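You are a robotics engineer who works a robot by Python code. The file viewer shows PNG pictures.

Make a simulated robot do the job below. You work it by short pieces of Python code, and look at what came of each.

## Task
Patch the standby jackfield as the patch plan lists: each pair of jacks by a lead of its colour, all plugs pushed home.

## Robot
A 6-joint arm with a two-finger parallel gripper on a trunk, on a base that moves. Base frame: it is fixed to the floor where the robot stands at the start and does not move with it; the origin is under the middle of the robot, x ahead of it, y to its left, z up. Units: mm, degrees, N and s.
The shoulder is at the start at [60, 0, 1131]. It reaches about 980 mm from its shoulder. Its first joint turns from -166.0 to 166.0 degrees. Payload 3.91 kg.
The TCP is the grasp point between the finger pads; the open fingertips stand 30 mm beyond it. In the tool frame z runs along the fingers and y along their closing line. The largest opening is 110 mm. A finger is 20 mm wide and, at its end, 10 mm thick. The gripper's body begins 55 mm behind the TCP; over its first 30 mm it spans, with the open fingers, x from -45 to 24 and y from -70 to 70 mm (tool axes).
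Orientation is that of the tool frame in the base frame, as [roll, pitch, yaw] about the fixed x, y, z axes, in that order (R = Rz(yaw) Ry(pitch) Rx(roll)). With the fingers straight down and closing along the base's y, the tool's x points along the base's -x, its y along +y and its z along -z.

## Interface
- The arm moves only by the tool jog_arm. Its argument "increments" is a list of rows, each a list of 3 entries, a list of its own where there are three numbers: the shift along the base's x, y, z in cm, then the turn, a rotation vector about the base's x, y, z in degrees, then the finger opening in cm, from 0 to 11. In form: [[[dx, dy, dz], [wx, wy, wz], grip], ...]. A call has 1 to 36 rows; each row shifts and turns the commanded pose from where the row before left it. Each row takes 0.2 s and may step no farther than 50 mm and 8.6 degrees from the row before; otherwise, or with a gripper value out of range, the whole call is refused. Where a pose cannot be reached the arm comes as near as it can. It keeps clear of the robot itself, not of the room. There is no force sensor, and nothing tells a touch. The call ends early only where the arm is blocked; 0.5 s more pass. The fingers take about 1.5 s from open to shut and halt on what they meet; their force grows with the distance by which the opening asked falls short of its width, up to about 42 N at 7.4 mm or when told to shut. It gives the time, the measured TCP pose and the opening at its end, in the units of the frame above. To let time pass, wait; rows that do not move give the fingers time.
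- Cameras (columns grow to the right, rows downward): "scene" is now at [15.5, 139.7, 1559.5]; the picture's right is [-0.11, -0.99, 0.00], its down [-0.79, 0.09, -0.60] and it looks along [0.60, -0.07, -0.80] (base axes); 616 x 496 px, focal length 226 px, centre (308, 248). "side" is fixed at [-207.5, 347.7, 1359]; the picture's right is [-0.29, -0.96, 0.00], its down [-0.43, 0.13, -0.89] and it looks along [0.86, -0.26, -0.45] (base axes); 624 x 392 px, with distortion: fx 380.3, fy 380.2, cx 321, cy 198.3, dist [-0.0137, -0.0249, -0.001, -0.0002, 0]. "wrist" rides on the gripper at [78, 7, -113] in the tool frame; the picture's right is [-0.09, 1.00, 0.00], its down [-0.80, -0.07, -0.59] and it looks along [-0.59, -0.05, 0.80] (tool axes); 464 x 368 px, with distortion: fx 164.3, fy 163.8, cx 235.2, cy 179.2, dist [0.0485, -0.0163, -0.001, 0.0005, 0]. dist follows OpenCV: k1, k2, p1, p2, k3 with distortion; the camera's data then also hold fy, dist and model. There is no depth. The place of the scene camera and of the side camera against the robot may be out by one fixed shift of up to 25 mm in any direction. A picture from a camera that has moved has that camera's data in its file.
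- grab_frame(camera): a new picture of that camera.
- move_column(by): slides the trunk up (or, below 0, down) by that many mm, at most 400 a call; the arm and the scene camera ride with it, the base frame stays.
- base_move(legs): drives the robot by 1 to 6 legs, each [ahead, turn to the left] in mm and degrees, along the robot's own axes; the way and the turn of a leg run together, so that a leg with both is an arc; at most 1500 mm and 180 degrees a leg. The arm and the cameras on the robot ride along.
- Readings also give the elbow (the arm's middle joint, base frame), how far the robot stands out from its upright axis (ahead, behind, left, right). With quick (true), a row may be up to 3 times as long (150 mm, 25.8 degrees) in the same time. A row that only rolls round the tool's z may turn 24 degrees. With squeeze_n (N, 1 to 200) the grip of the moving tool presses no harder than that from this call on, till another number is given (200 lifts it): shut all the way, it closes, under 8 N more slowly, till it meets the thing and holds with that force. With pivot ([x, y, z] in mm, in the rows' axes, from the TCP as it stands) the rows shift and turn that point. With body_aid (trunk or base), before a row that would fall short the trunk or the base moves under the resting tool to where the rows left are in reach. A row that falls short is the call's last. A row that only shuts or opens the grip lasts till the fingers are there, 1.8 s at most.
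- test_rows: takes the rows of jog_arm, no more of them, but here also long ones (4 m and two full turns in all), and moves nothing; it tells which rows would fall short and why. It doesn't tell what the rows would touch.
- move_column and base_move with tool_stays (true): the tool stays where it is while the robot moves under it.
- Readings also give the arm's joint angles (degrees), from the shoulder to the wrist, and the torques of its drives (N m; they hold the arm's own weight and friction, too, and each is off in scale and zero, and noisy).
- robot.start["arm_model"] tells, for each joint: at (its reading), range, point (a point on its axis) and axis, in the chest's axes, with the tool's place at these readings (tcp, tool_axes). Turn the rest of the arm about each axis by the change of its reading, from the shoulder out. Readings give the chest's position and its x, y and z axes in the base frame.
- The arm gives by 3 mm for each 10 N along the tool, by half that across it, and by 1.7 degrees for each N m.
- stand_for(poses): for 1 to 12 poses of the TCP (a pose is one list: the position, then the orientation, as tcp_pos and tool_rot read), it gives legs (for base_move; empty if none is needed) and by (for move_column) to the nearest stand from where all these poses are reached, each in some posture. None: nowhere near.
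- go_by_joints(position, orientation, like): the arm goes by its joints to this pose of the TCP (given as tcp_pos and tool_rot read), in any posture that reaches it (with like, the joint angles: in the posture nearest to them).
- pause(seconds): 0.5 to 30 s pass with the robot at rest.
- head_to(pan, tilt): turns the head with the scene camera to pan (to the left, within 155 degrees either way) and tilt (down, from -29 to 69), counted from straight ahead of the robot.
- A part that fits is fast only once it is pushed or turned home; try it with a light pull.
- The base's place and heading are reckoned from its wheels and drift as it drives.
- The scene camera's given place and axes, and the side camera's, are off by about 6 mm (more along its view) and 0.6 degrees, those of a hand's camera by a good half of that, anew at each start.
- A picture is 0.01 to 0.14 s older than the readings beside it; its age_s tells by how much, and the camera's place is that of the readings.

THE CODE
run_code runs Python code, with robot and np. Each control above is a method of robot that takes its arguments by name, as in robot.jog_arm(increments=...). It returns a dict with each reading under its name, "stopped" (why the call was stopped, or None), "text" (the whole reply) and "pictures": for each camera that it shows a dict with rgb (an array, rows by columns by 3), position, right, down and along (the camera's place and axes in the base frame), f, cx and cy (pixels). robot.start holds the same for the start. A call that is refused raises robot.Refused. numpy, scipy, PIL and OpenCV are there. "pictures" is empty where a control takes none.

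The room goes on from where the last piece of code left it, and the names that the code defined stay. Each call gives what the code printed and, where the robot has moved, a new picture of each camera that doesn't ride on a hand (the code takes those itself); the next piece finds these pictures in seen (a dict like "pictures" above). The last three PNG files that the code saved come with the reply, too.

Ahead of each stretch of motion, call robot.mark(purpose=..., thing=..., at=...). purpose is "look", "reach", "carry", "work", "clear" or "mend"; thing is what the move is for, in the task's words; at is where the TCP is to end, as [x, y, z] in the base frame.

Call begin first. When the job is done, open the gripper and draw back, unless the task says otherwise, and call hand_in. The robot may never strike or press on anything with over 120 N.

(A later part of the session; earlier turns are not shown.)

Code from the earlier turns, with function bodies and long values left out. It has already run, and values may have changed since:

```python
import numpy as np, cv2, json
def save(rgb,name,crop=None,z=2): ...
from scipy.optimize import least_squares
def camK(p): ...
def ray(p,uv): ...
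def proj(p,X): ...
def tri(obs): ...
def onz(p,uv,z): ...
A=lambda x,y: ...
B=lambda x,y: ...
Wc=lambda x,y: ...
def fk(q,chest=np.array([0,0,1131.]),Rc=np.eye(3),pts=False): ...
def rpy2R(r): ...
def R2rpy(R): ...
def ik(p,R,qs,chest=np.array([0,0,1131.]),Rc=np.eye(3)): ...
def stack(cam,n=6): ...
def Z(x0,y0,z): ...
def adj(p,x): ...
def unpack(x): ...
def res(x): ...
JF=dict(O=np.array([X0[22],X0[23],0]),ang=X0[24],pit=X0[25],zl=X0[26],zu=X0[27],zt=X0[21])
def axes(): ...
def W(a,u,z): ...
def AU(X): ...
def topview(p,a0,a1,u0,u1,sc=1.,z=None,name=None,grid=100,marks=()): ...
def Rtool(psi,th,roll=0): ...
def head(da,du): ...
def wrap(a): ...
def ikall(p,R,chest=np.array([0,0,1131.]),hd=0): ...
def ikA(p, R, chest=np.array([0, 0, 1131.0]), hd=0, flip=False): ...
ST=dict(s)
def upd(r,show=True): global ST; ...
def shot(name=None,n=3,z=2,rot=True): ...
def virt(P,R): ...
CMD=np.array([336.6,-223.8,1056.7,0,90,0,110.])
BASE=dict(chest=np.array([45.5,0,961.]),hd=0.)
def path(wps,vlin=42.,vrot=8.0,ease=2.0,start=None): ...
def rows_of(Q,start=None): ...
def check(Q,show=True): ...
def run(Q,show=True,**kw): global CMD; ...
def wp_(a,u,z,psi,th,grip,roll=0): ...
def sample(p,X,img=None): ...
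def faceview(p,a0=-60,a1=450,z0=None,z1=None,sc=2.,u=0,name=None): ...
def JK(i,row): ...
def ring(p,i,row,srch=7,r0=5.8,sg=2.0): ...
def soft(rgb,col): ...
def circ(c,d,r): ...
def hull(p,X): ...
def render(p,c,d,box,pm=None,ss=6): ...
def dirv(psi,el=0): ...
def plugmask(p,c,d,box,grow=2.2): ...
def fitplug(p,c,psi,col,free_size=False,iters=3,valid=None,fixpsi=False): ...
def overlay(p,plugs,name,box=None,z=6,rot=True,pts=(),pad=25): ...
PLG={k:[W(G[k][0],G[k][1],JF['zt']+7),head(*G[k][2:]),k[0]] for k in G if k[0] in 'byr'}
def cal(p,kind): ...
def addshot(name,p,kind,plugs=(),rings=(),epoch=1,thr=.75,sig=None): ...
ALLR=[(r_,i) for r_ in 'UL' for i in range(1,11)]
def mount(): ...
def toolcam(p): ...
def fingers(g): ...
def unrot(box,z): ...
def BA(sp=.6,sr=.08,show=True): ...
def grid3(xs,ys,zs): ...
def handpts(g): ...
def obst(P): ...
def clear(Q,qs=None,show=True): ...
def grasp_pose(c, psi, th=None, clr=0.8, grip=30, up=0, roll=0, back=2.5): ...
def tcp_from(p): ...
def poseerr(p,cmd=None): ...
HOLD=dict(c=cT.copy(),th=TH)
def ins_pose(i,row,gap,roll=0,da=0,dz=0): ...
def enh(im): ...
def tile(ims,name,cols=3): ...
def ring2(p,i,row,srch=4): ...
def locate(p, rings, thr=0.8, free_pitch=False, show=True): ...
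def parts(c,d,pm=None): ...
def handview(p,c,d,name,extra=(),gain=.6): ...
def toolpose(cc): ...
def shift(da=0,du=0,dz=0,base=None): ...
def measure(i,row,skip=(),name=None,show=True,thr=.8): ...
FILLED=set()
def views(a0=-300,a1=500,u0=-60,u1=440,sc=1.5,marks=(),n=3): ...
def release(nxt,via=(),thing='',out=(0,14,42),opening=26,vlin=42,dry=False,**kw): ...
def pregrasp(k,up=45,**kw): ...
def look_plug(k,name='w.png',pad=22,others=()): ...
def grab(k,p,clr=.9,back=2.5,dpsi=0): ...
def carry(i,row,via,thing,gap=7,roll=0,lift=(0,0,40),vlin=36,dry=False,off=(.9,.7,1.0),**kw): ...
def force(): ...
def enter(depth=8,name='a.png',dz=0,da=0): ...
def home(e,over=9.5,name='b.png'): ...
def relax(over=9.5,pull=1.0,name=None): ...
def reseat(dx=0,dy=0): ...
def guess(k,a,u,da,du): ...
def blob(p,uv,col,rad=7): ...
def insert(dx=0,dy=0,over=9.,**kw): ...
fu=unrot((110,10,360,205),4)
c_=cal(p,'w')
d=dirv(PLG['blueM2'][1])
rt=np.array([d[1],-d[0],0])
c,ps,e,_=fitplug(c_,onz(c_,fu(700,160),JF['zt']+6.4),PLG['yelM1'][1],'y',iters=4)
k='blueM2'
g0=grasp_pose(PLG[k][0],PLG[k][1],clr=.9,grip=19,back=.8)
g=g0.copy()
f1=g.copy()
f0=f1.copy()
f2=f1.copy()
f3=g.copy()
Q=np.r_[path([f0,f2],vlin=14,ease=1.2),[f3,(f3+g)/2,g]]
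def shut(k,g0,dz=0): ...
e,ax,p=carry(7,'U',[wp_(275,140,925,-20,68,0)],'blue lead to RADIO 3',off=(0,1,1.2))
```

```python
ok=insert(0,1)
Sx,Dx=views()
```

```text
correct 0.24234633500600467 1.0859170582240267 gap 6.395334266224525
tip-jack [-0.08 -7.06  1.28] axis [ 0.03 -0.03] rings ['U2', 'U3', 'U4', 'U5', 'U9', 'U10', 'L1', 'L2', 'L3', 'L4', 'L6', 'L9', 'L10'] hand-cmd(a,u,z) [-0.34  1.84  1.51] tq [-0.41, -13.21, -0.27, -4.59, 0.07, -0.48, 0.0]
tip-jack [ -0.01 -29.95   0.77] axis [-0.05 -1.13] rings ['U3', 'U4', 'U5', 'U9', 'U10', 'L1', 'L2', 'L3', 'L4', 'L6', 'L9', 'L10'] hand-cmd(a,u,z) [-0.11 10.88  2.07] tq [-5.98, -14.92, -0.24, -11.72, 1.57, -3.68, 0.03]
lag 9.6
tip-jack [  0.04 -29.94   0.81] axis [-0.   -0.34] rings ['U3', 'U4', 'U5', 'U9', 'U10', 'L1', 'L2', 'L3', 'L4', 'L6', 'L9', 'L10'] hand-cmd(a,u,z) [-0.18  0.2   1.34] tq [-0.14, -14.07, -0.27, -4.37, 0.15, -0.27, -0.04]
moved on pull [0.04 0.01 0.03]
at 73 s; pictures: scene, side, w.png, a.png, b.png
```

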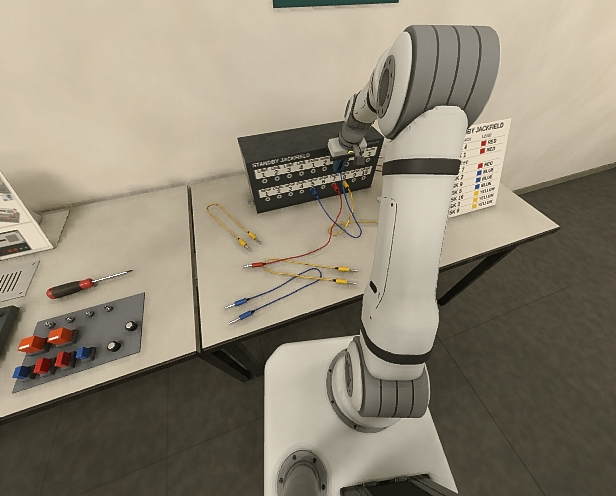

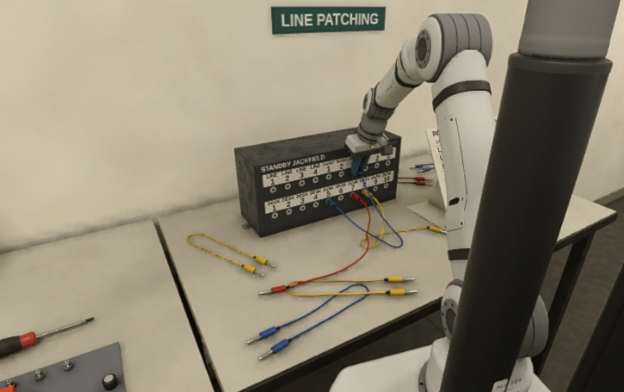

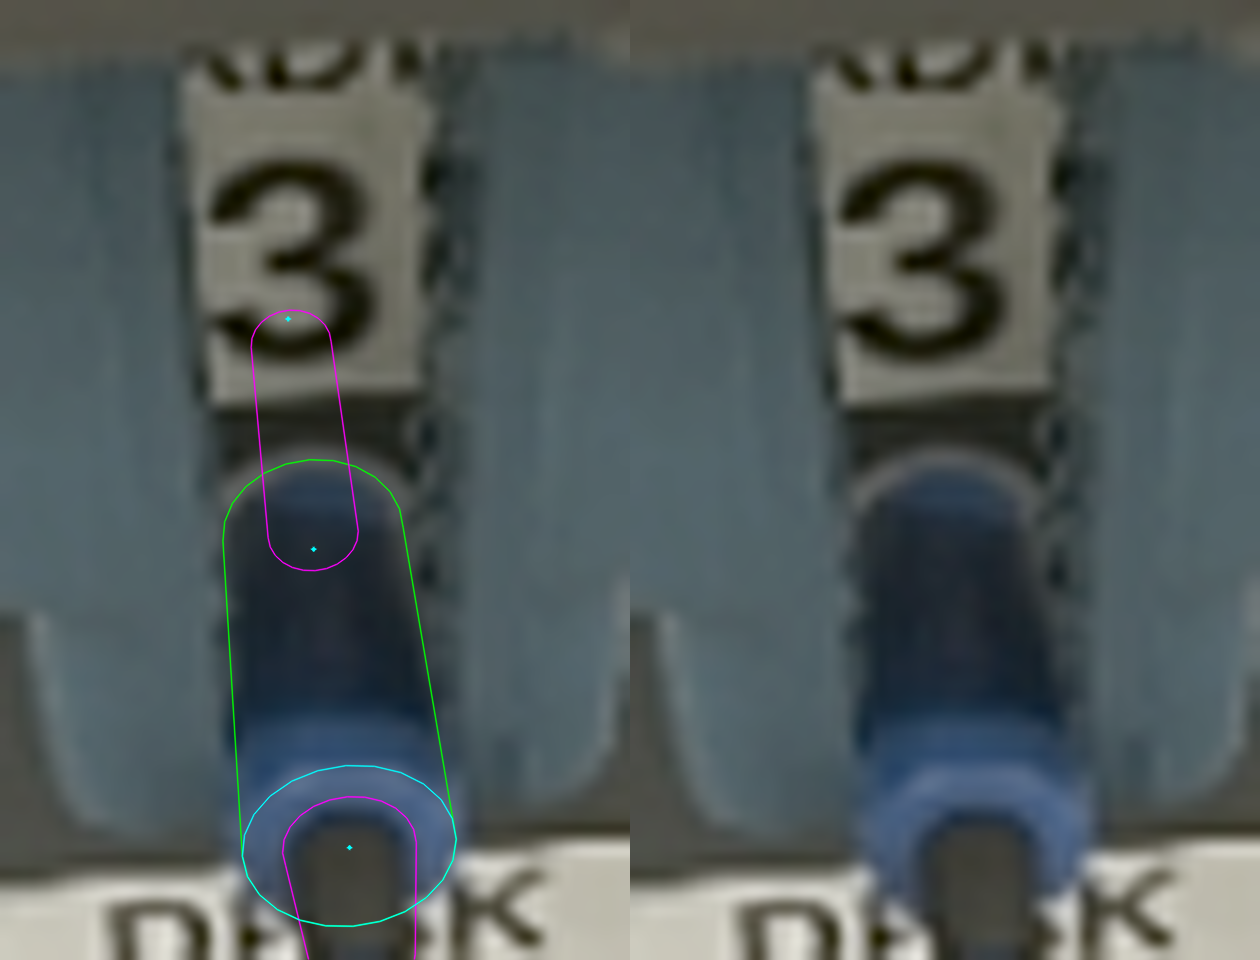

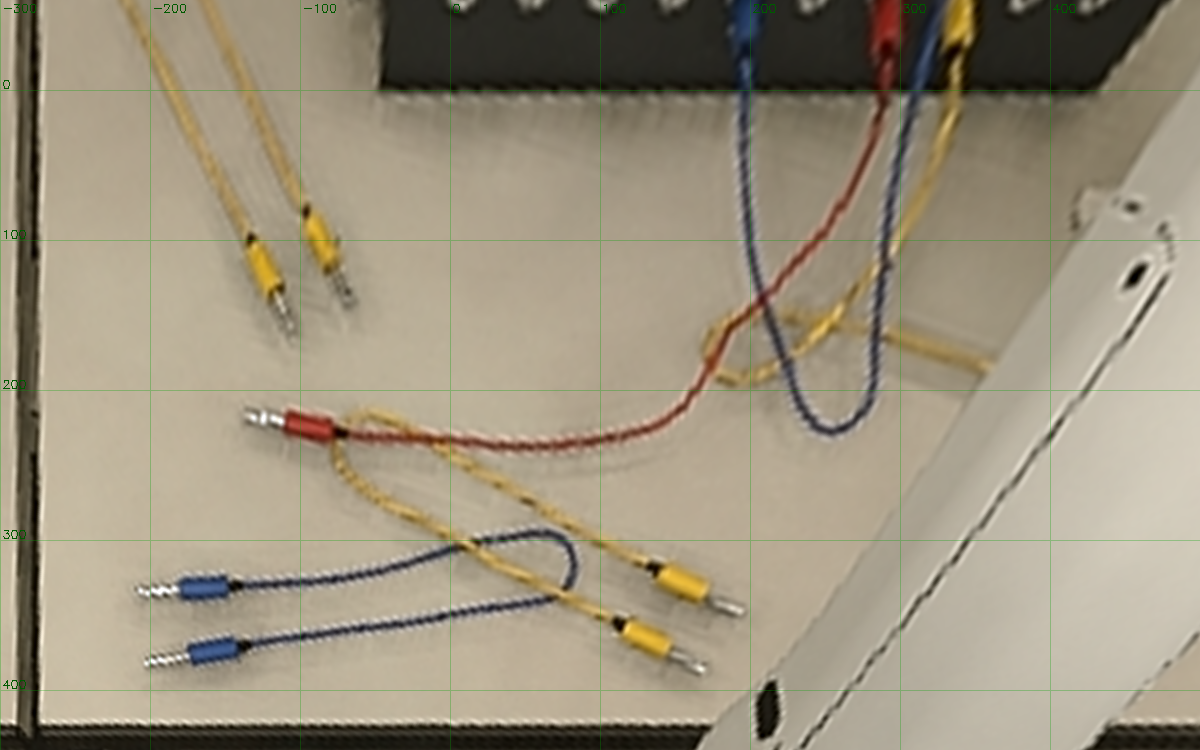

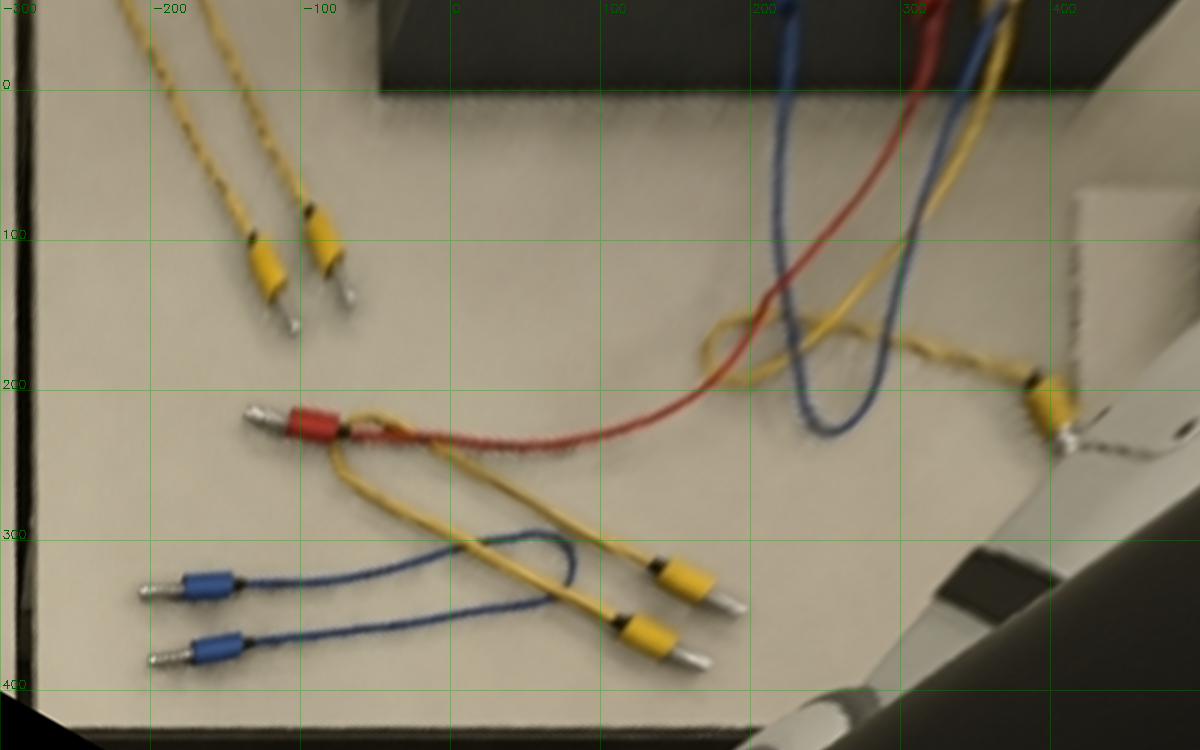

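```python
for k in('yelF1','yelF2','blueF1','blueF2','yelL1','yelL2'):
    a=[fitplug(c_,*PLG[k],iters=4) for c_ in(Sx,Dx)];print(k,AU(PLG[k][0]),PLG[k][1],[(AU(x[0])[:2].round(1).tolist(),round(x[1])) for x in a])
nx=pregrasp('yelF2');via=[wp_(205,170,985,-30,68,30),wp_(135,320,915,-90,68,30)]
Q=release(nx,via,dry=True);print(ikA(pregrasp('yelF2',0)[:3],Rtool(*nx[3:6]),BASE['chest']))
print(robot.test_rows(increments=rows_of(np.r_[Q,[pregrasp('yelF2',0)]]))['text'])
```

```text
yelF1 [151.6  329.98 786.64] -103.19752434222073 [([150.9, 329.5], -103), ([151.8, 328.9], -107)]
yelF2 [127.15 366.04 786.64] -105.24293283110796 [([127.4, 365.8], -104), ([127.8, 365.7], -106)]
blueF1 [-163.15  333.53  786.64] 106.229932060969 [([-163.0, 333.0], 107), ([-162.9, 332.8], 107)]
blueF2 [-157.15  374.91  786.64] 113.57150055658894 [([-156.8, 374.6], 113), ([-156.8, 374.3], 114)]
yelL1 [-123.27  123.29  786.64] -143.13390748919065 [([-123.5, 122.2], -141), ([-123.0, 123.1], -139)]
yelL2 [-85.89 104.76 786.64] -143.13390748919065 [([-85.7, 104.4], -140), ([-85.7, 105.2], -140)]
rows 19 ok min [-15.   2.   0.  92. -30.  36. -28.] max [  8.  28.   0. 143.  12.  50. 143.] min|J6| 36.0 step 13.0
clear[box,card,wall,table] fingers [  7.2 131.2 269.2  45.8] body [ 31.  94. 269. 119.] cam/wrist [ 71. 123. 294. 134.] arm [125. 130. 306. 208.]
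[-15.02  15.15   0.   144.78 -33.14  36.29 149.94]
every row is in reach
at 73 s; pictures: scene, side
```

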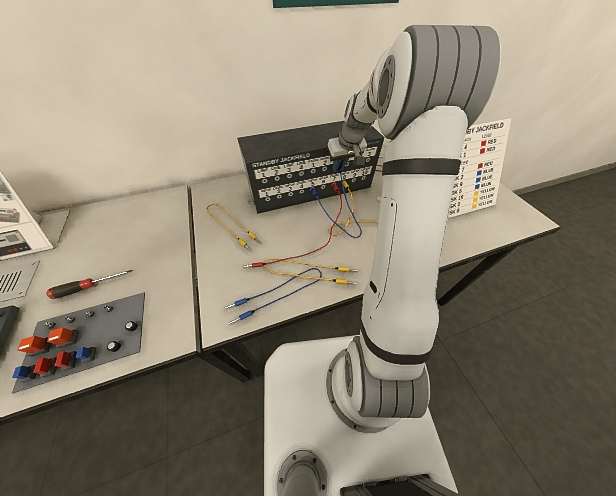

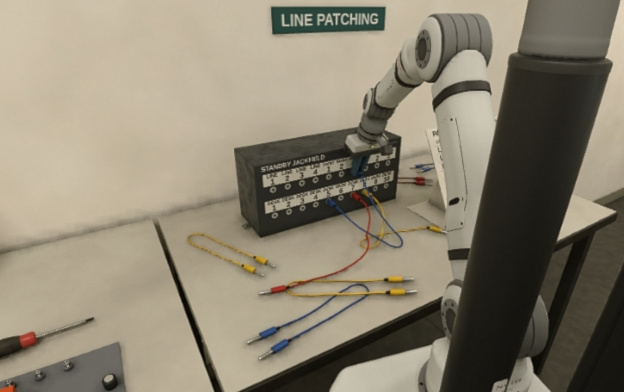

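```python
r=release(nx,via,'front yellow lead, first plug')
p=look_plug('yelF2')
```

```text
rows 19 ok min [-15.   2.   0.  92. -30.  36. -28.] max [  8.  28.   0. 143.  12.  50. 143.] min|J6| 36.0 step 13.0
clear[box,card,wall,table] fingers [  7.2 131.2 269.2  45.8] body [ 31.  94. 269. 119.] cam/wrist [ 71. 123. 294. 134.] arm [125. 130. 306. 208.]
t 78.2 tcp(a,u,z) [118.61 360.12 857.8 ] err [ 1.14 -0.25  0.2 ] [-0.15 -0.15 -0.38] grip 30.7 q [-15.0, 8.1, 0.0, 143.2, -28.0, 43.8, 143.5]
yelF2 at [125.84 367.87 786.64] moved [-1.31  1.83] psi -105.4 was -105.2 rms 0.16
pose err [-0.44  1.05 -0.48] [-0.2  -0.22 -0.47]
at 78 s; pictures: scene, side, w.png
```

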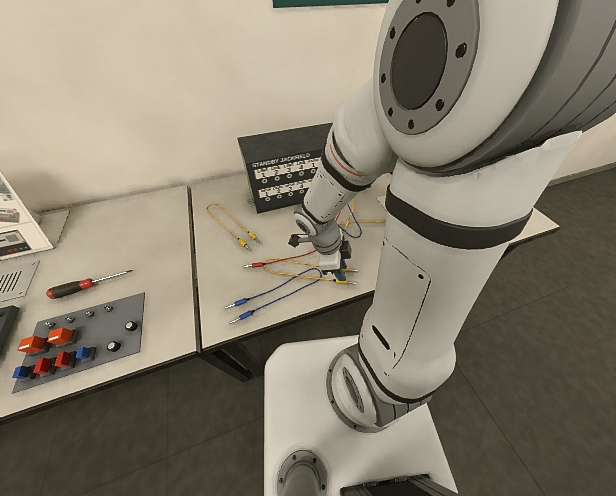

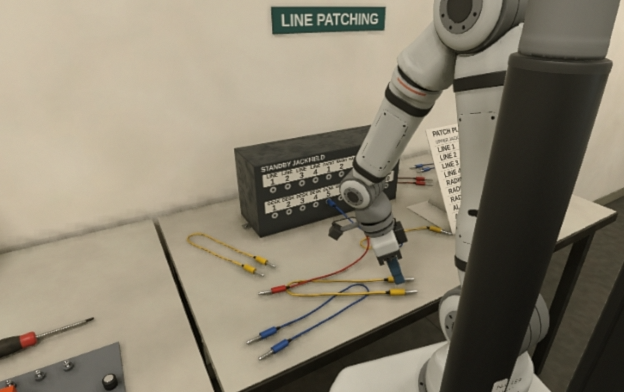

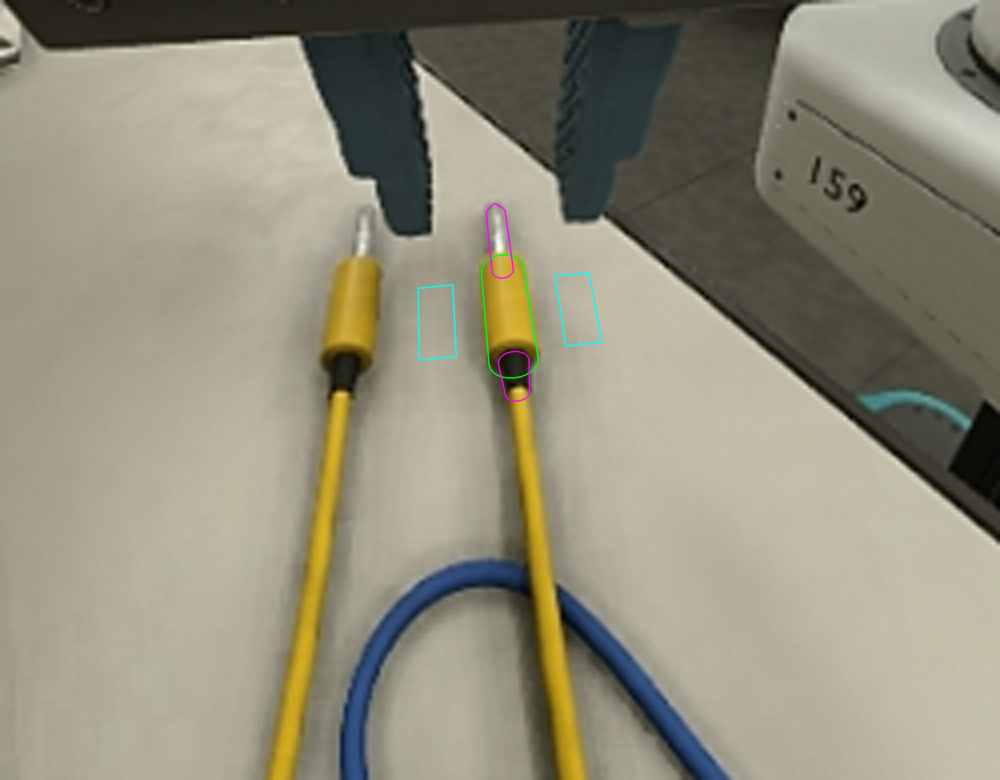

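```python
p=grab('yelF2',p)
via=[wp_(245,310,925,-62,68,0,-3),wp_(335,190,905,-2,68,0,-14)]
Q=carry(10,'L',via,'',roll=-17,dry=True,lift=(5,-3,42),off=(0,1,1.2))
o=clear(Q,show=False)
if o[:,1].min()>20: e,ax,p=carry(10,'L',via,'yellow lead to DESK 10',roll=-17,lift=(5,-3,42),off=(0,1,1.2))
```

```text
t 80.4 tcp(a,u,z) [116.14 363.24 811.8 ] err [-0.82  1.75 -0.3 ] [-0.02 -0.09 -0.1 ] grip 12.3 q [-15.2, 15.5, 0.0, 145.1, -33.6, 35.8, 151.0]
pose err [0.62 2.46 0.41] [-0.1  -0.09 -0.31] corner z 0.71
hold [-1.22  0.   28.41] [ 0.34  0.   27.97]
rows 21 ok min [-15.   0.   0.  99. -34.  19. -24.] max [ 17.  34.   0. 145. -10.  46. 149.] min|J6| 19.0 step 12.0
clear[box,card,wall,table] fingers [ 42.5  45.6 304.5   9.1] body [ 42.   1. 304.  83.] cam/wrist [ 68.  34. 330.  97.] arm [ 90.  43. 342. 171.]
clear[box,card,wall,table] fingers [  5.5 103.4 267.5  51. ] body [  5.  46. 267. 104.] cam/wrist [ 31.  46. 293. 135.] arm [ 90.  43. 342. 205.]
at 80 s; pictures: scene, side
```

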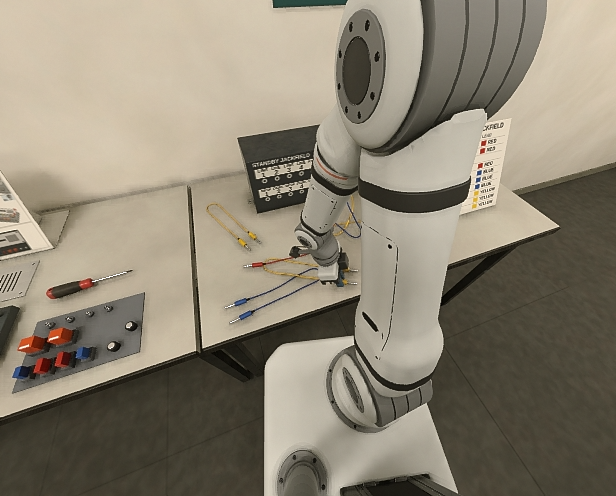

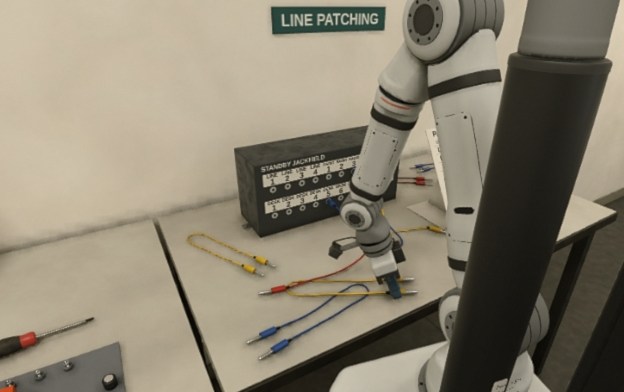

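```python
via=[wp_(240,305,925,-62,68,0,-4),wp_(318,190,915,-5,68,0,-16),wp_(345,115,890,11,68,0,-20)]
Q=carry(10,'L',via,'',roll=-20,dry=True,lift=(5,-3,42),off=(0,1,1.2))
o=clear(Q,show=False)
if o[:,1].min()>15: e,ax,p=carry(10,'L',via,'yellow lead to DESK 10',roll=-20,lift=(5,-3,42),off=(0,1,1.2))
```

```text
rows 21 ok min [-15.   1.   0. 100. -34.  18. -14.] max [ 15.  34.   0. 145. -20.  47. 149.] min|J6| 18.0 step 11.0
clear[box,card,wall,table] fingers [ 42.5  55.9 304.5   9.1] body [ 42.   9. 304.  83.] cam/wrist [ 68.  41. 330.  98.] arm [ 89.  53. 342. 171.]
clear[box,card,wall,table] fingers [  5.5 104.8 267.5  50.6] body [  5.  47. 267.  99.] cam/wrist [ 31.  54. 293. 133.] arm [ 89.  53. 342. 202.]
at 80 s; pictures: none, as the robot has not moved
```

```python
def handpts(g):
    hw=max(58,g/2+15)
    f=np.r_[grid3([-10,10],[g/2,g/2+10,-g/2,-g/2-10],[30,20]),grid3([-12,12],[g/2+17,-g/2-17],[12,-10]),grid3([-13,13],[g/2+24,-g/2-24],[-30,-55])]
    b=np.r_[grid3([-24,0,24],np.linspace(-hw,hw,8),[-55,-70,-85,-105]),grid3([-45],[-35,0,35],[-55,-85]),grid3([-52],[-30,0,30],[-85,-115])]
    return f,b
Q=carry(10,'L',via,'',roll=-20,dry=True,lift=(5,-3,42),off=(0,1,1.2))
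o=clear(Q,show=False)
if o[:,1].min()>15: e,ax,p=carry(10,'L',via,'yellow lead to DESK 10',roll=-20,lift=(5,-3,42),off=(0,1,1.2))
```

```text
rows 21 ok min [-15.   1.   0. 100. -34.  18. -14.] max [ 15.  34.   0. 145. -20.  47. 149.] min|J6| 18.0 step 11.0
clear[box,card,wall,table] fingers [ 42.5  55.9 304.5   9.1] body [ 42.  19. 304.  83.] cam/wrist [ 68.  41. 330.  98.] arm [ 89.  53. 342. 171.]
clear[box,card,wall,table] fingers [  5.5 104.8 267.5  50.6] body [  5.  52. 267. 103.] cam/wrist [ 31.  54. 293. 133.] arm [ 89.  53. 342. 202.]
rows 21 ok min [-15.   1.   0. 100. -34.  18. -14.] max [ 15.  34.   0. 145. -20.  47. 149.] min|J6| 18.0 step 11.0
clear[box,card,wall,table] fingers [ 42.5  55.9 304.5   9.1] body [ 42.  19. 304.  83.] cam/wrist [ 68.  41. 330.  98.] arm [ 89.  53. 342. 171.]
clear[box,card,wall,table] fingers [  5.5 104.8 267.5  50.6] body [  5.  52. 267. 103.] cam/wrist [ 31.  54. 293. 133.] arm [ 89.  53. 342. 202.]
t 85.0 tcp(a,u,z) [375.2   62.27 861.  ] err [ 0.44  1.15 -2.  ] [ 0.02  0.02 -0.14] grip 12.3 q [14.0, 34.4, 0.0, 99.8, -20.9, 18.1, -12.7]
tip-jack [-0.94  7.39 -1.97] axis [0.1  0.04] rings ['L6'] hand-cmd(a,u,z) [-0.98  1.4  -1.09] tq [-0.47, -16.13, -0.29, -4.58, 0.02, -0.34, -0.1]
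at 85 s; pictures: scene, side, a.png, w.png
```

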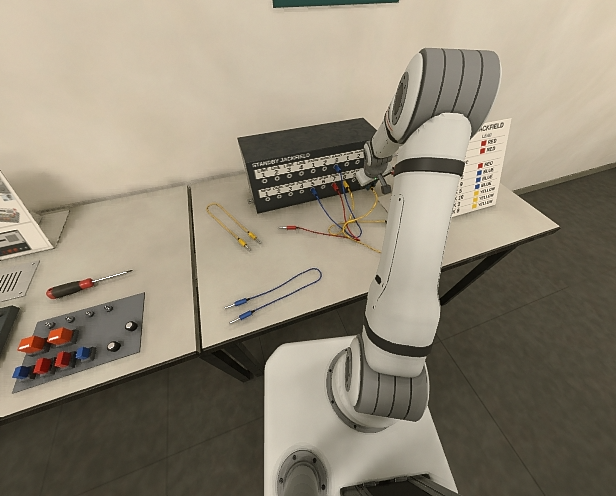

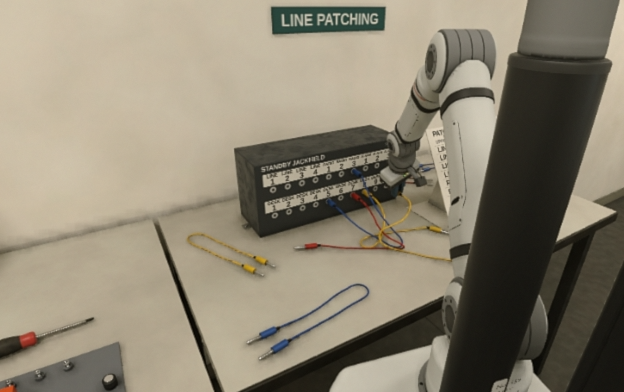

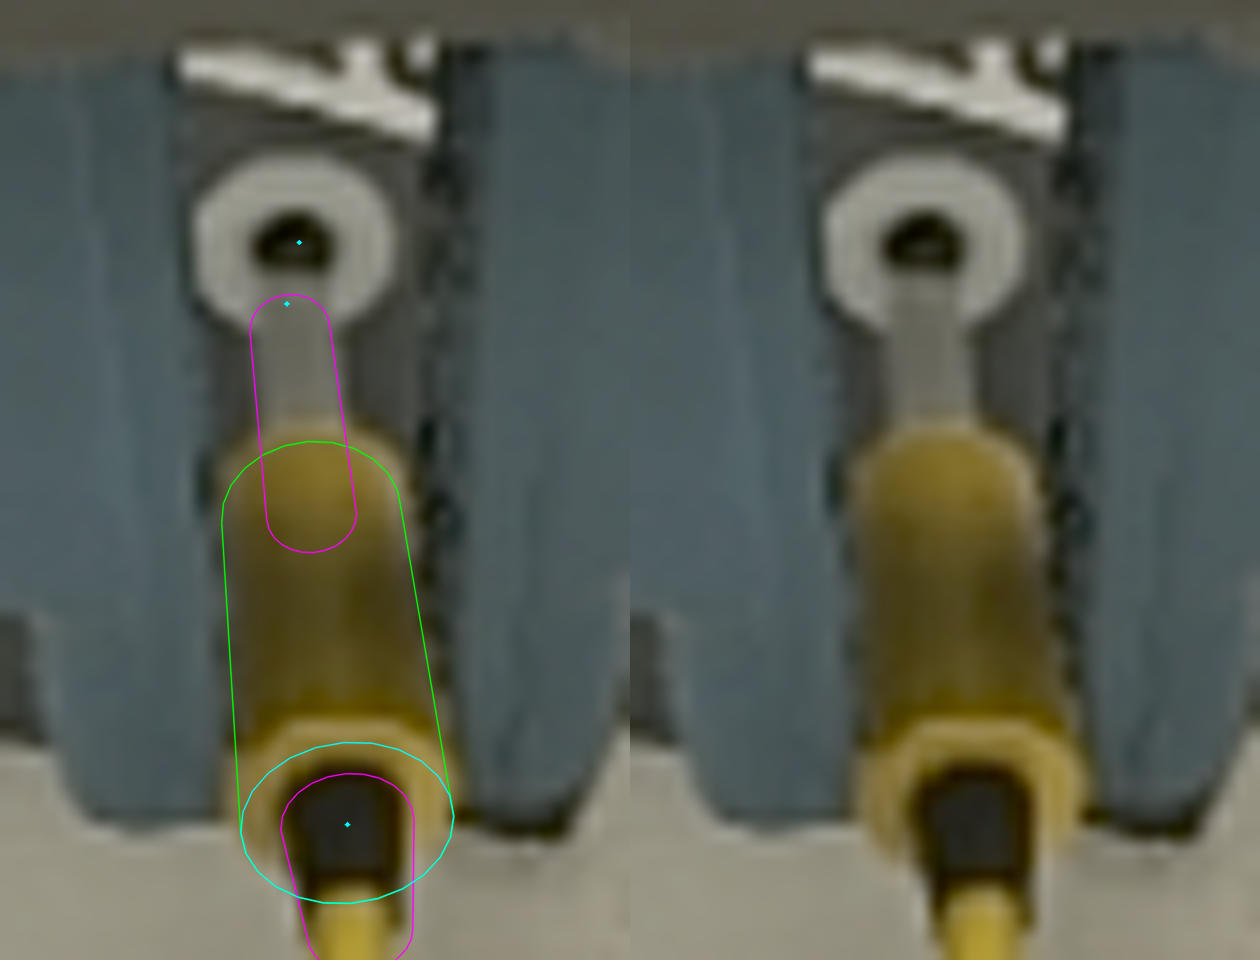

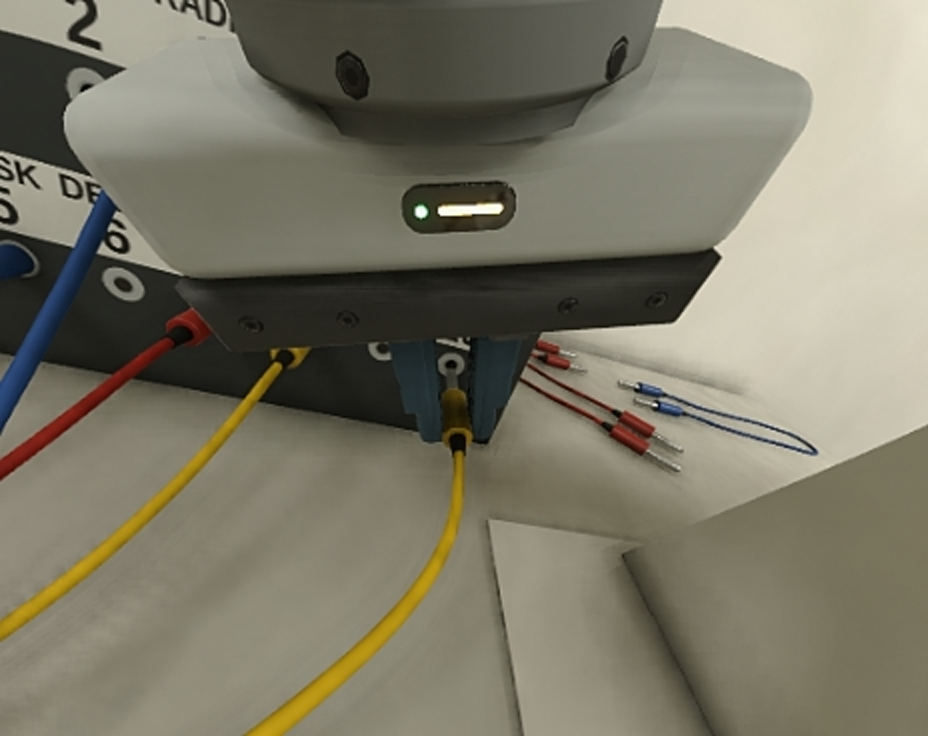

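```python
fz=unrot((216,138,258,202),15)
def locate(p,rings,thr=.8,show=True,extra=()):
    c=cal(p,'w');e=np.zeros(6)
    for it in range(2):
        cc=adj(c,e);ob=list(extra)
        for row,i in rings:
            uv=proj(cc,JK(i,row))[0]
            if not(12<uv[0]<452 and 12<uv[1]<356): continue
            uv,sco,dd=ring2(cc,i,row,5 if it==0 else 2.5)
            if uv is not None and sco>thr: ob.append((row,i,uv,sco))
        if not ob: return c,ob
        X=np.array([JK(i,row) for row,i,_,_ in ob]);U=np.array([o[2] for o in ob])
        f=lambda e:np.r_[((proj(adj(c,e),X)-U)/.15).ravel(),e[:3]/1.2,e[3:]/.2]
        r=least_squares(f,e,loss='soft_l1');e=r.x
    cc=adj(c,e)
    if show: print('locate e',e,'res',[(o[0]+str(o[1]),*(d.round(2).tolist())) for o,d in zip(ob,proj(cc,X)-U)])
    return cc,ob
EXTRA=[]
def measure(i,row,skip=(),name=None,show=True,thr=.8):
    p=shot(n=4);ex=[o for t,o in EXTRA if np.allclose(t,CMD)]
    cc,ob=locate(p,[(r_,j) for r_,j in ALLR if not(r_==row and abs(j-i)<=1) and (r_,j) not in skip and (r_,j) not in FILLED],show=False,thr=thr,extra=ex)
    P,R=toolpose(cc);t=np.radians(HOLD['th']);d=HOLD.get('d',np.array([-np.sin(t),0,np.cos(t)]));tip=P+R@(HOLD['c']+d*46);e=AU(tip)-AU(JK(i,row))
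    ax=np.degrees(np.arcsin([(R@d)@axes()[0],(R@d)[2]]))
    if show: print('tip-jack',e,'axis',ax,'rings',[o[0]+str(o[1]) for o in ob],'hand-cmd(a,u,z)',AU(P)-AU(CMD[:3]),'tq',ST['joint torques'])
    if name: handview(p,HOLD['c'],d,name,extra=[(JK(i,row)-P)@R])
    return e,ax,p
def ownring(x,y): EXTRA.append((CMD.copy(),(HOLD['row'],HOLD['i'],fz(x,y),1.)))
ownring(294,244);PBACK=p
e,ax,p=measure(10,'L')
ok=insert(3,27)
Sx,Dx=views()
```

```text
tip-jack [-0.66  7.59 -1.6 ] axis [0.04 0.02] rings ['L10', 'L6'] hand-cmd(a,u,z) [-0.66  1.59 -0.7 ] tq [-0.47, -16.13, -0.29, -4.58, 0.02, -0.34, -0.1]
correct 0.4160310823920099 1.5524762147393858 gap 3.9508341442970267
tip-jack [-0.4  -9.71 -0.63] axis [-0.07 -0.25] rings ['L6'] hand-cmd(a,u,z) [-0.9  -0.21 -1.03] tq [-0.55, -17.57, -0.33, -5.81, -0.04, -0.73, -0.08]
tip-jack [  0.2  -32.61  -0.87] axis [ 0.09 -0.9 ] rings ['L6'] hand-cmd(a,u,z) [-0.38  6.36 -0.55] tq [-6.74, -19.55, -0.46, -10.26, 0.11, -2.82, 0.01]
lag 6.9
tip-jack [ -0.04 -32.56  -0.3 ] axis [ 0.06 -0.13] rings ['L6'] hand-cmd(a,u,z) [-0.7  -1.63 -0.85] tq [-0.06, -18.22, -0.38, -5.25, -0.18, -0.43, -0.01]
moved on pull [-0.23  0.06  0.57]
at 89 s; pictures: scene, side, w.png, a.png, b.png
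```

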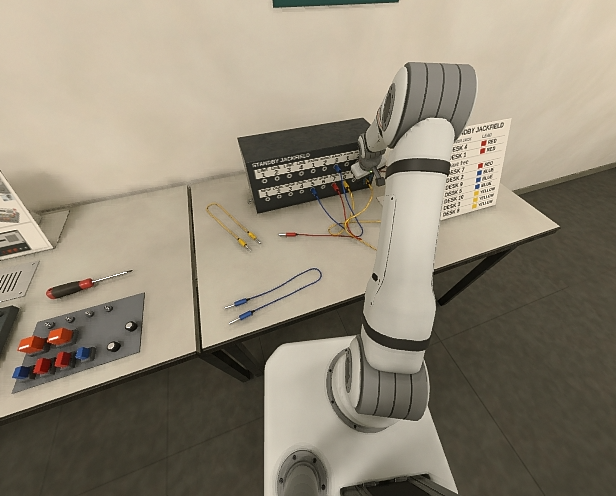

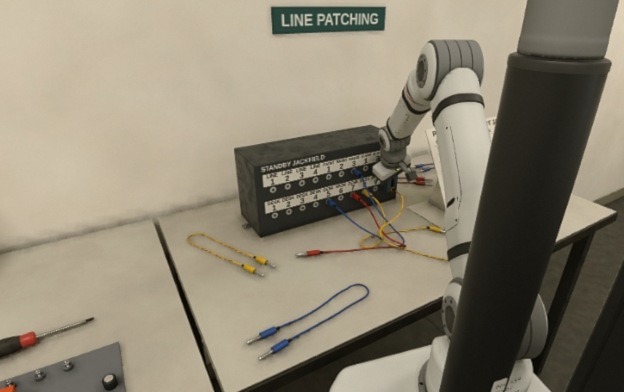

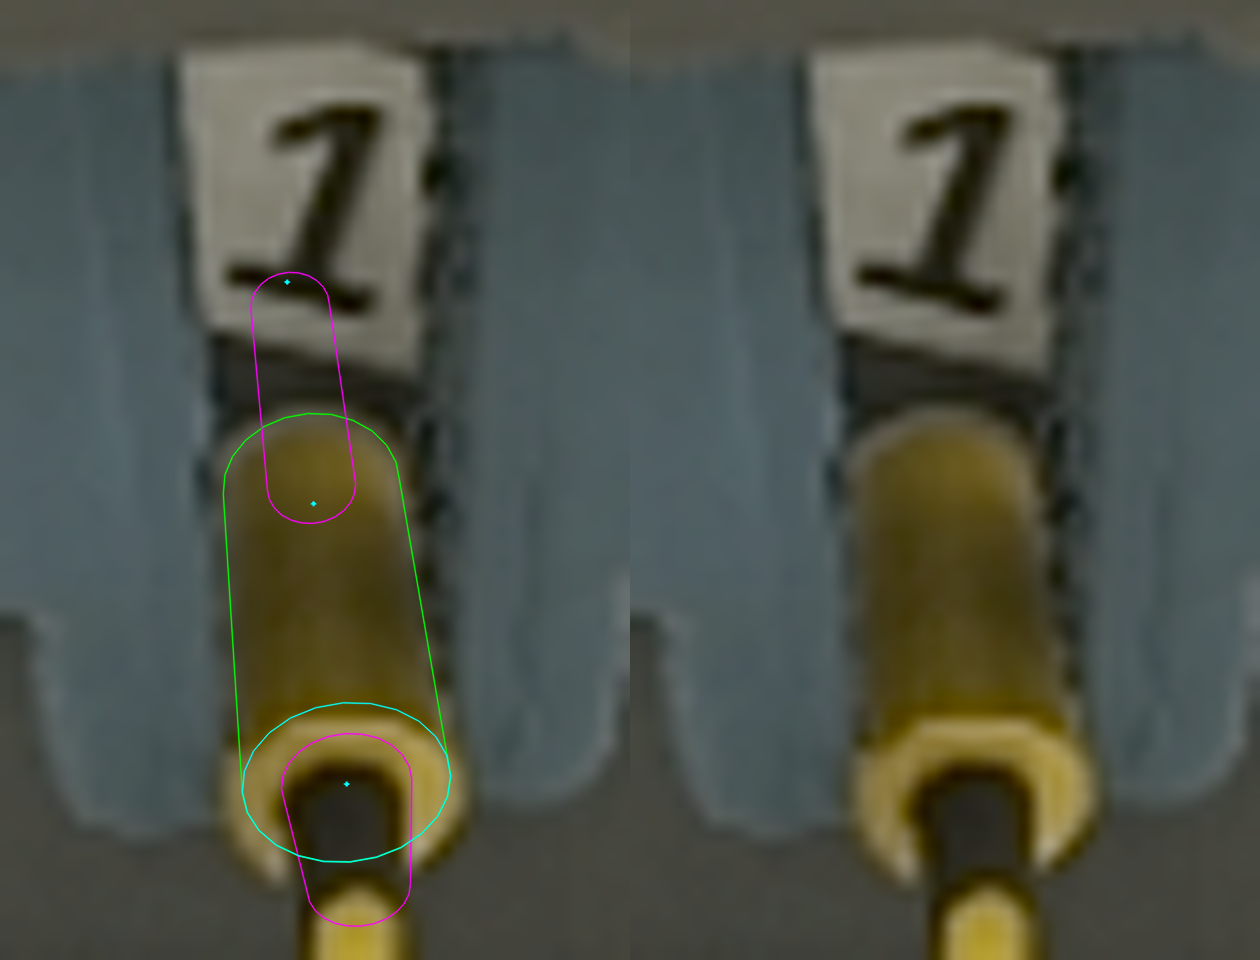

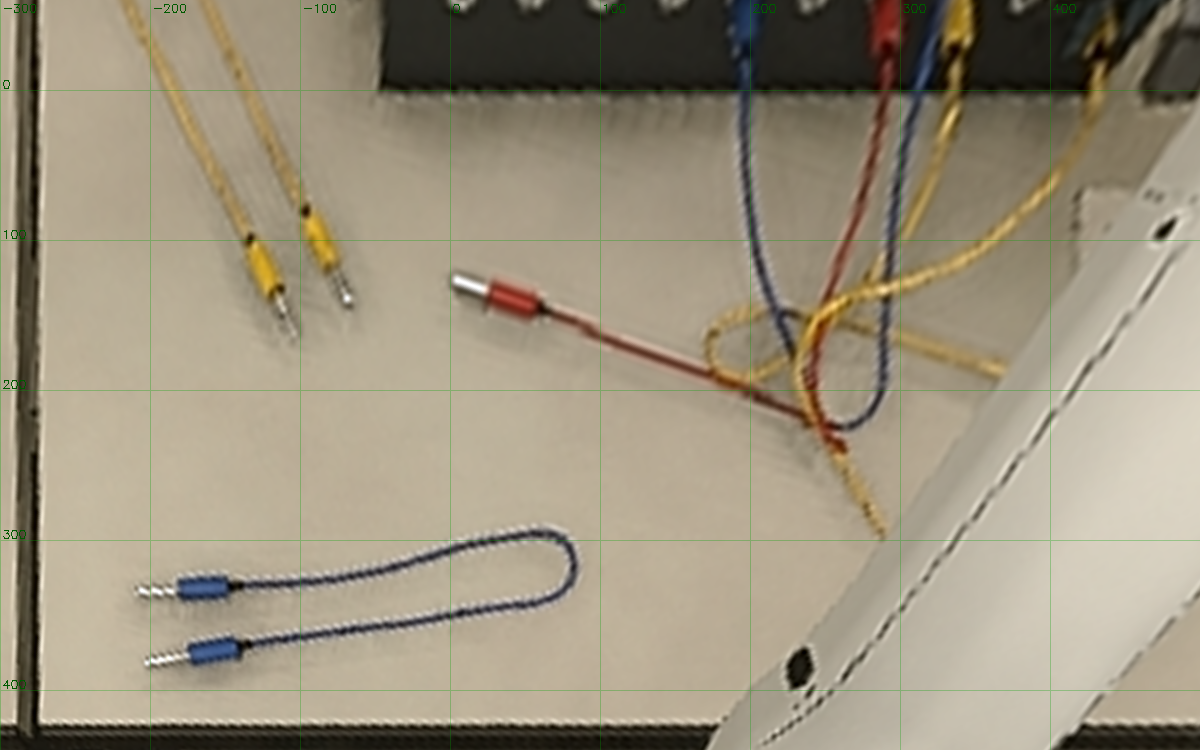

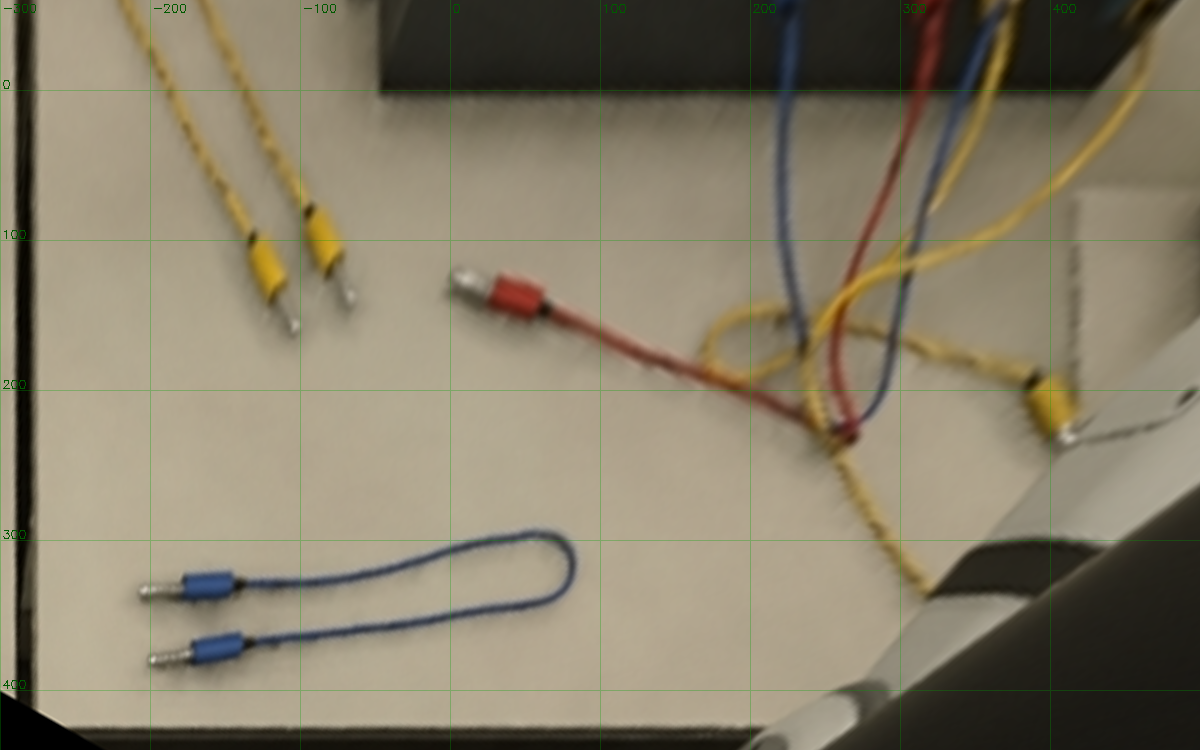

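```python
cb=cal(PBACK,'w');save(PBACK['rgb'][::-1,::-1],'w.png',(250,160,420,250),7)
topview(cb,400,1000,-300,100,2,z=JF['zt']+6,name='a.png')
topview(Dx,400,1000,-300,100,2,z=JF['zt']+6,name='b.png');
```

```text
at 89 s; pictures: w.png, a.png, b.png
```

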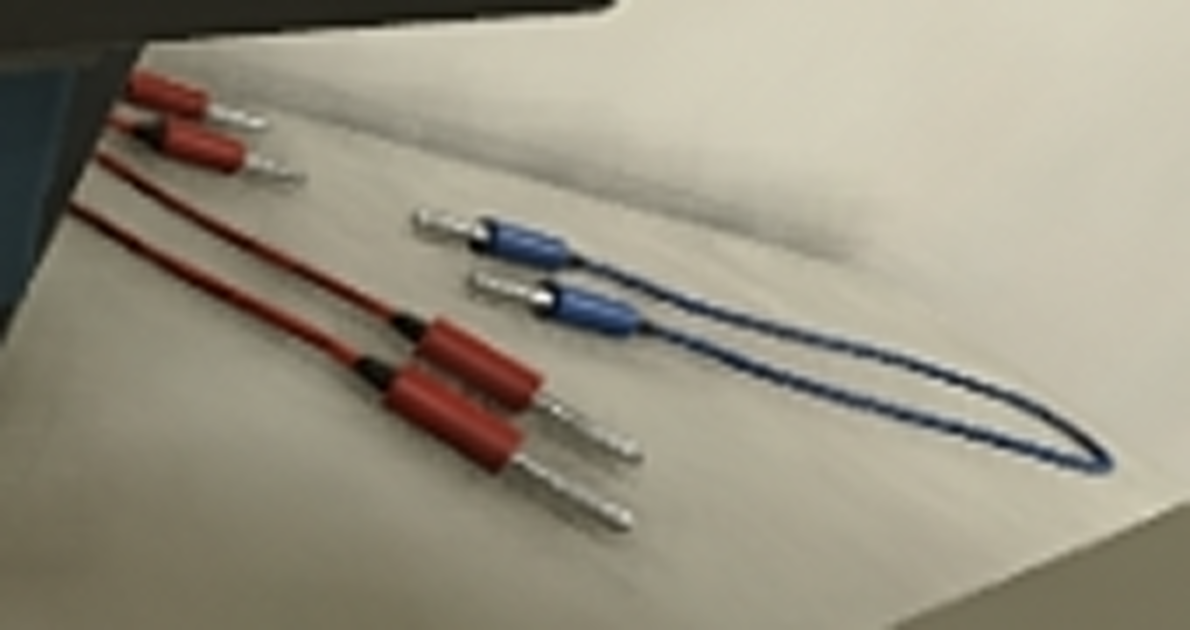

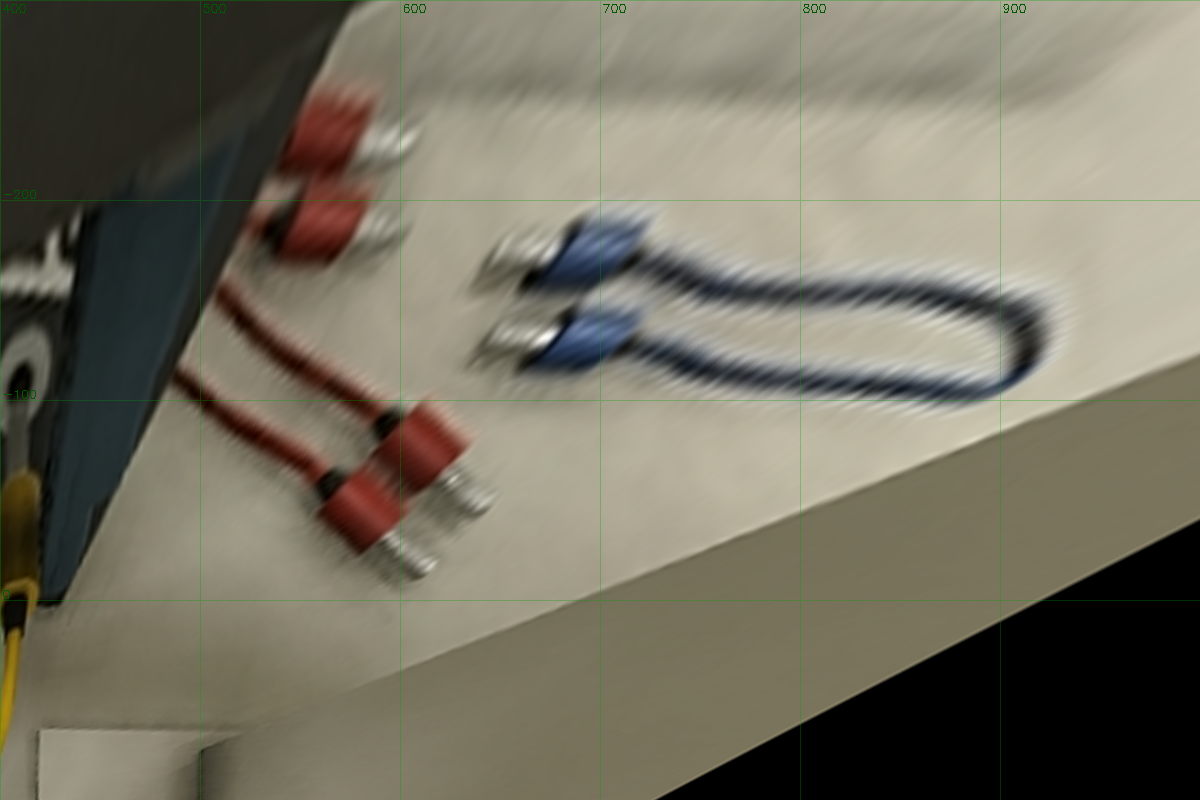

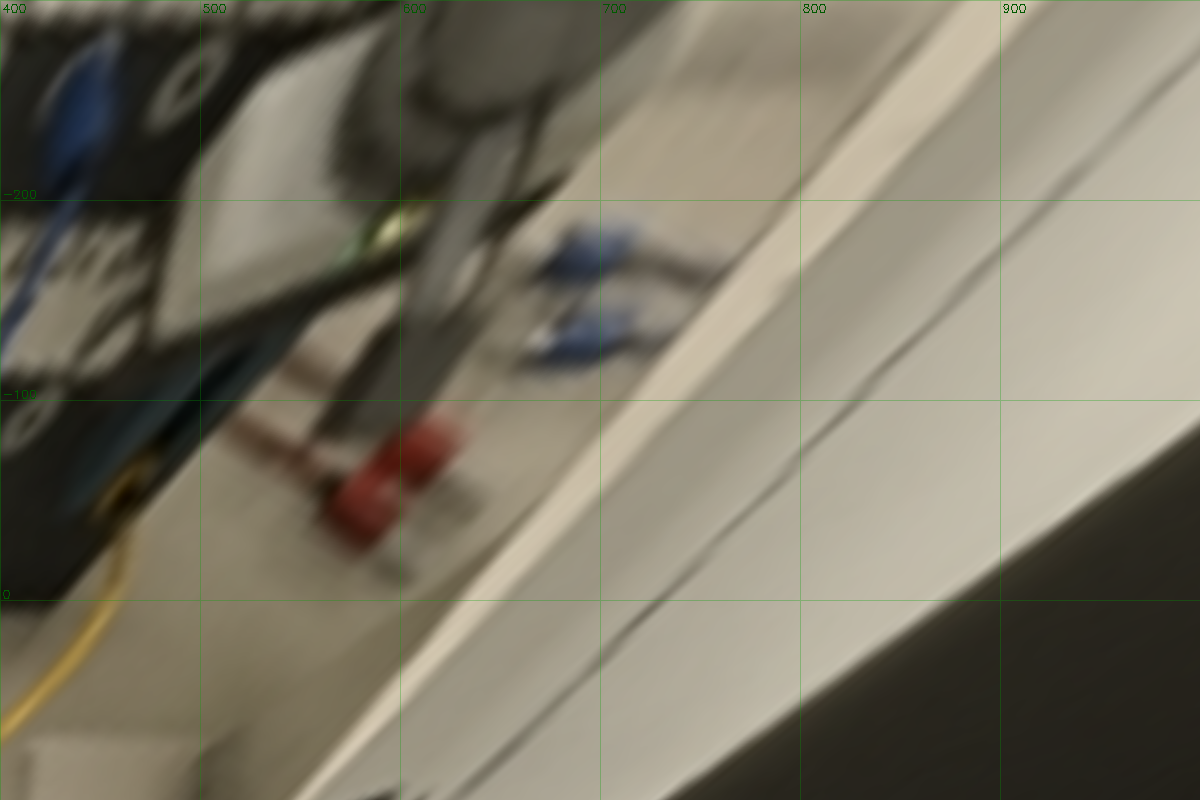

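```python
guess('redL2',42,141,-.96,-.27)
a=[fitplug(c_,*PLG['redL2'],iters=4,fixpsi=True) for c_ in(Sx,Dx)];print([AU(x[0]) for x in a]);PLG['redL2'][0]=(a[0][0]+a[1][0])/2
nx=pregrasp('redL2');via=[wp_(325,70,975,13,68,28,-14),wp_(180,135,990,45,68,30,0),wp_(70,145,905,82,68,30)]
Q=release(nx,via,out=(-14,6,40),dry=True)
if clear(Q,show=False)[:,1].min()>15:
    r=release(nx,via,'red lead of DESK 7, second plug',out=(-14,6,40));p=look_plug('redL2')
```

```text
[array([ 42.06, 142.27, 786.64]), array([ 42.03, 142.08, 786.64])]
rows 16 ok min [  -5.   12.    0.   93.  -19.   23. -108.] max [ 12.  36.   0. 116.  34.  48. -14.] min|J6| 23.0 step 12.0
clear[box,card,wall,table] fingers [  9.9  65.3 271.9  45.8] body [  9.  39. 271. 114.] cam/wrist [ 35.  53. 297. 134.] arm [ 64.  52. 309. 208.]
rows 16 ok min [  -5.   12.    0.   93.  -19.   23. -108.] max [ 12.  36.   0. 116.  34.  48. -14.] min|J6| 23.0 step 12.0
clear[box,card,wall,table] fingers [  9.9  65.3 271.9  45.8] body [  9.  39. 271. 114.] cam/wrist [ 35.  53. 297. 134.] arm [ 64.  52. 309. 208.]
t 93.0 tcp(a,u,z) [ 50.77 144.05 856.8 ] err [ 0.62  1.34 -0.8 ] [-0.1  -0.09 -0.31] grip 29.5 q [-5.3, 24.9, 0.0, 115.8, 34.0, 41.2, -108.0]
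redL2 at [ 39.23 142.97 786.64] moved [-2.82  0.8 ] psi 84.2 was 87.4 rms 0.12
pose err [0.02 1.31 0.03] [-0.13 -0.02 -0.41]
at 93 s; pictures: scene, side, w.png
```

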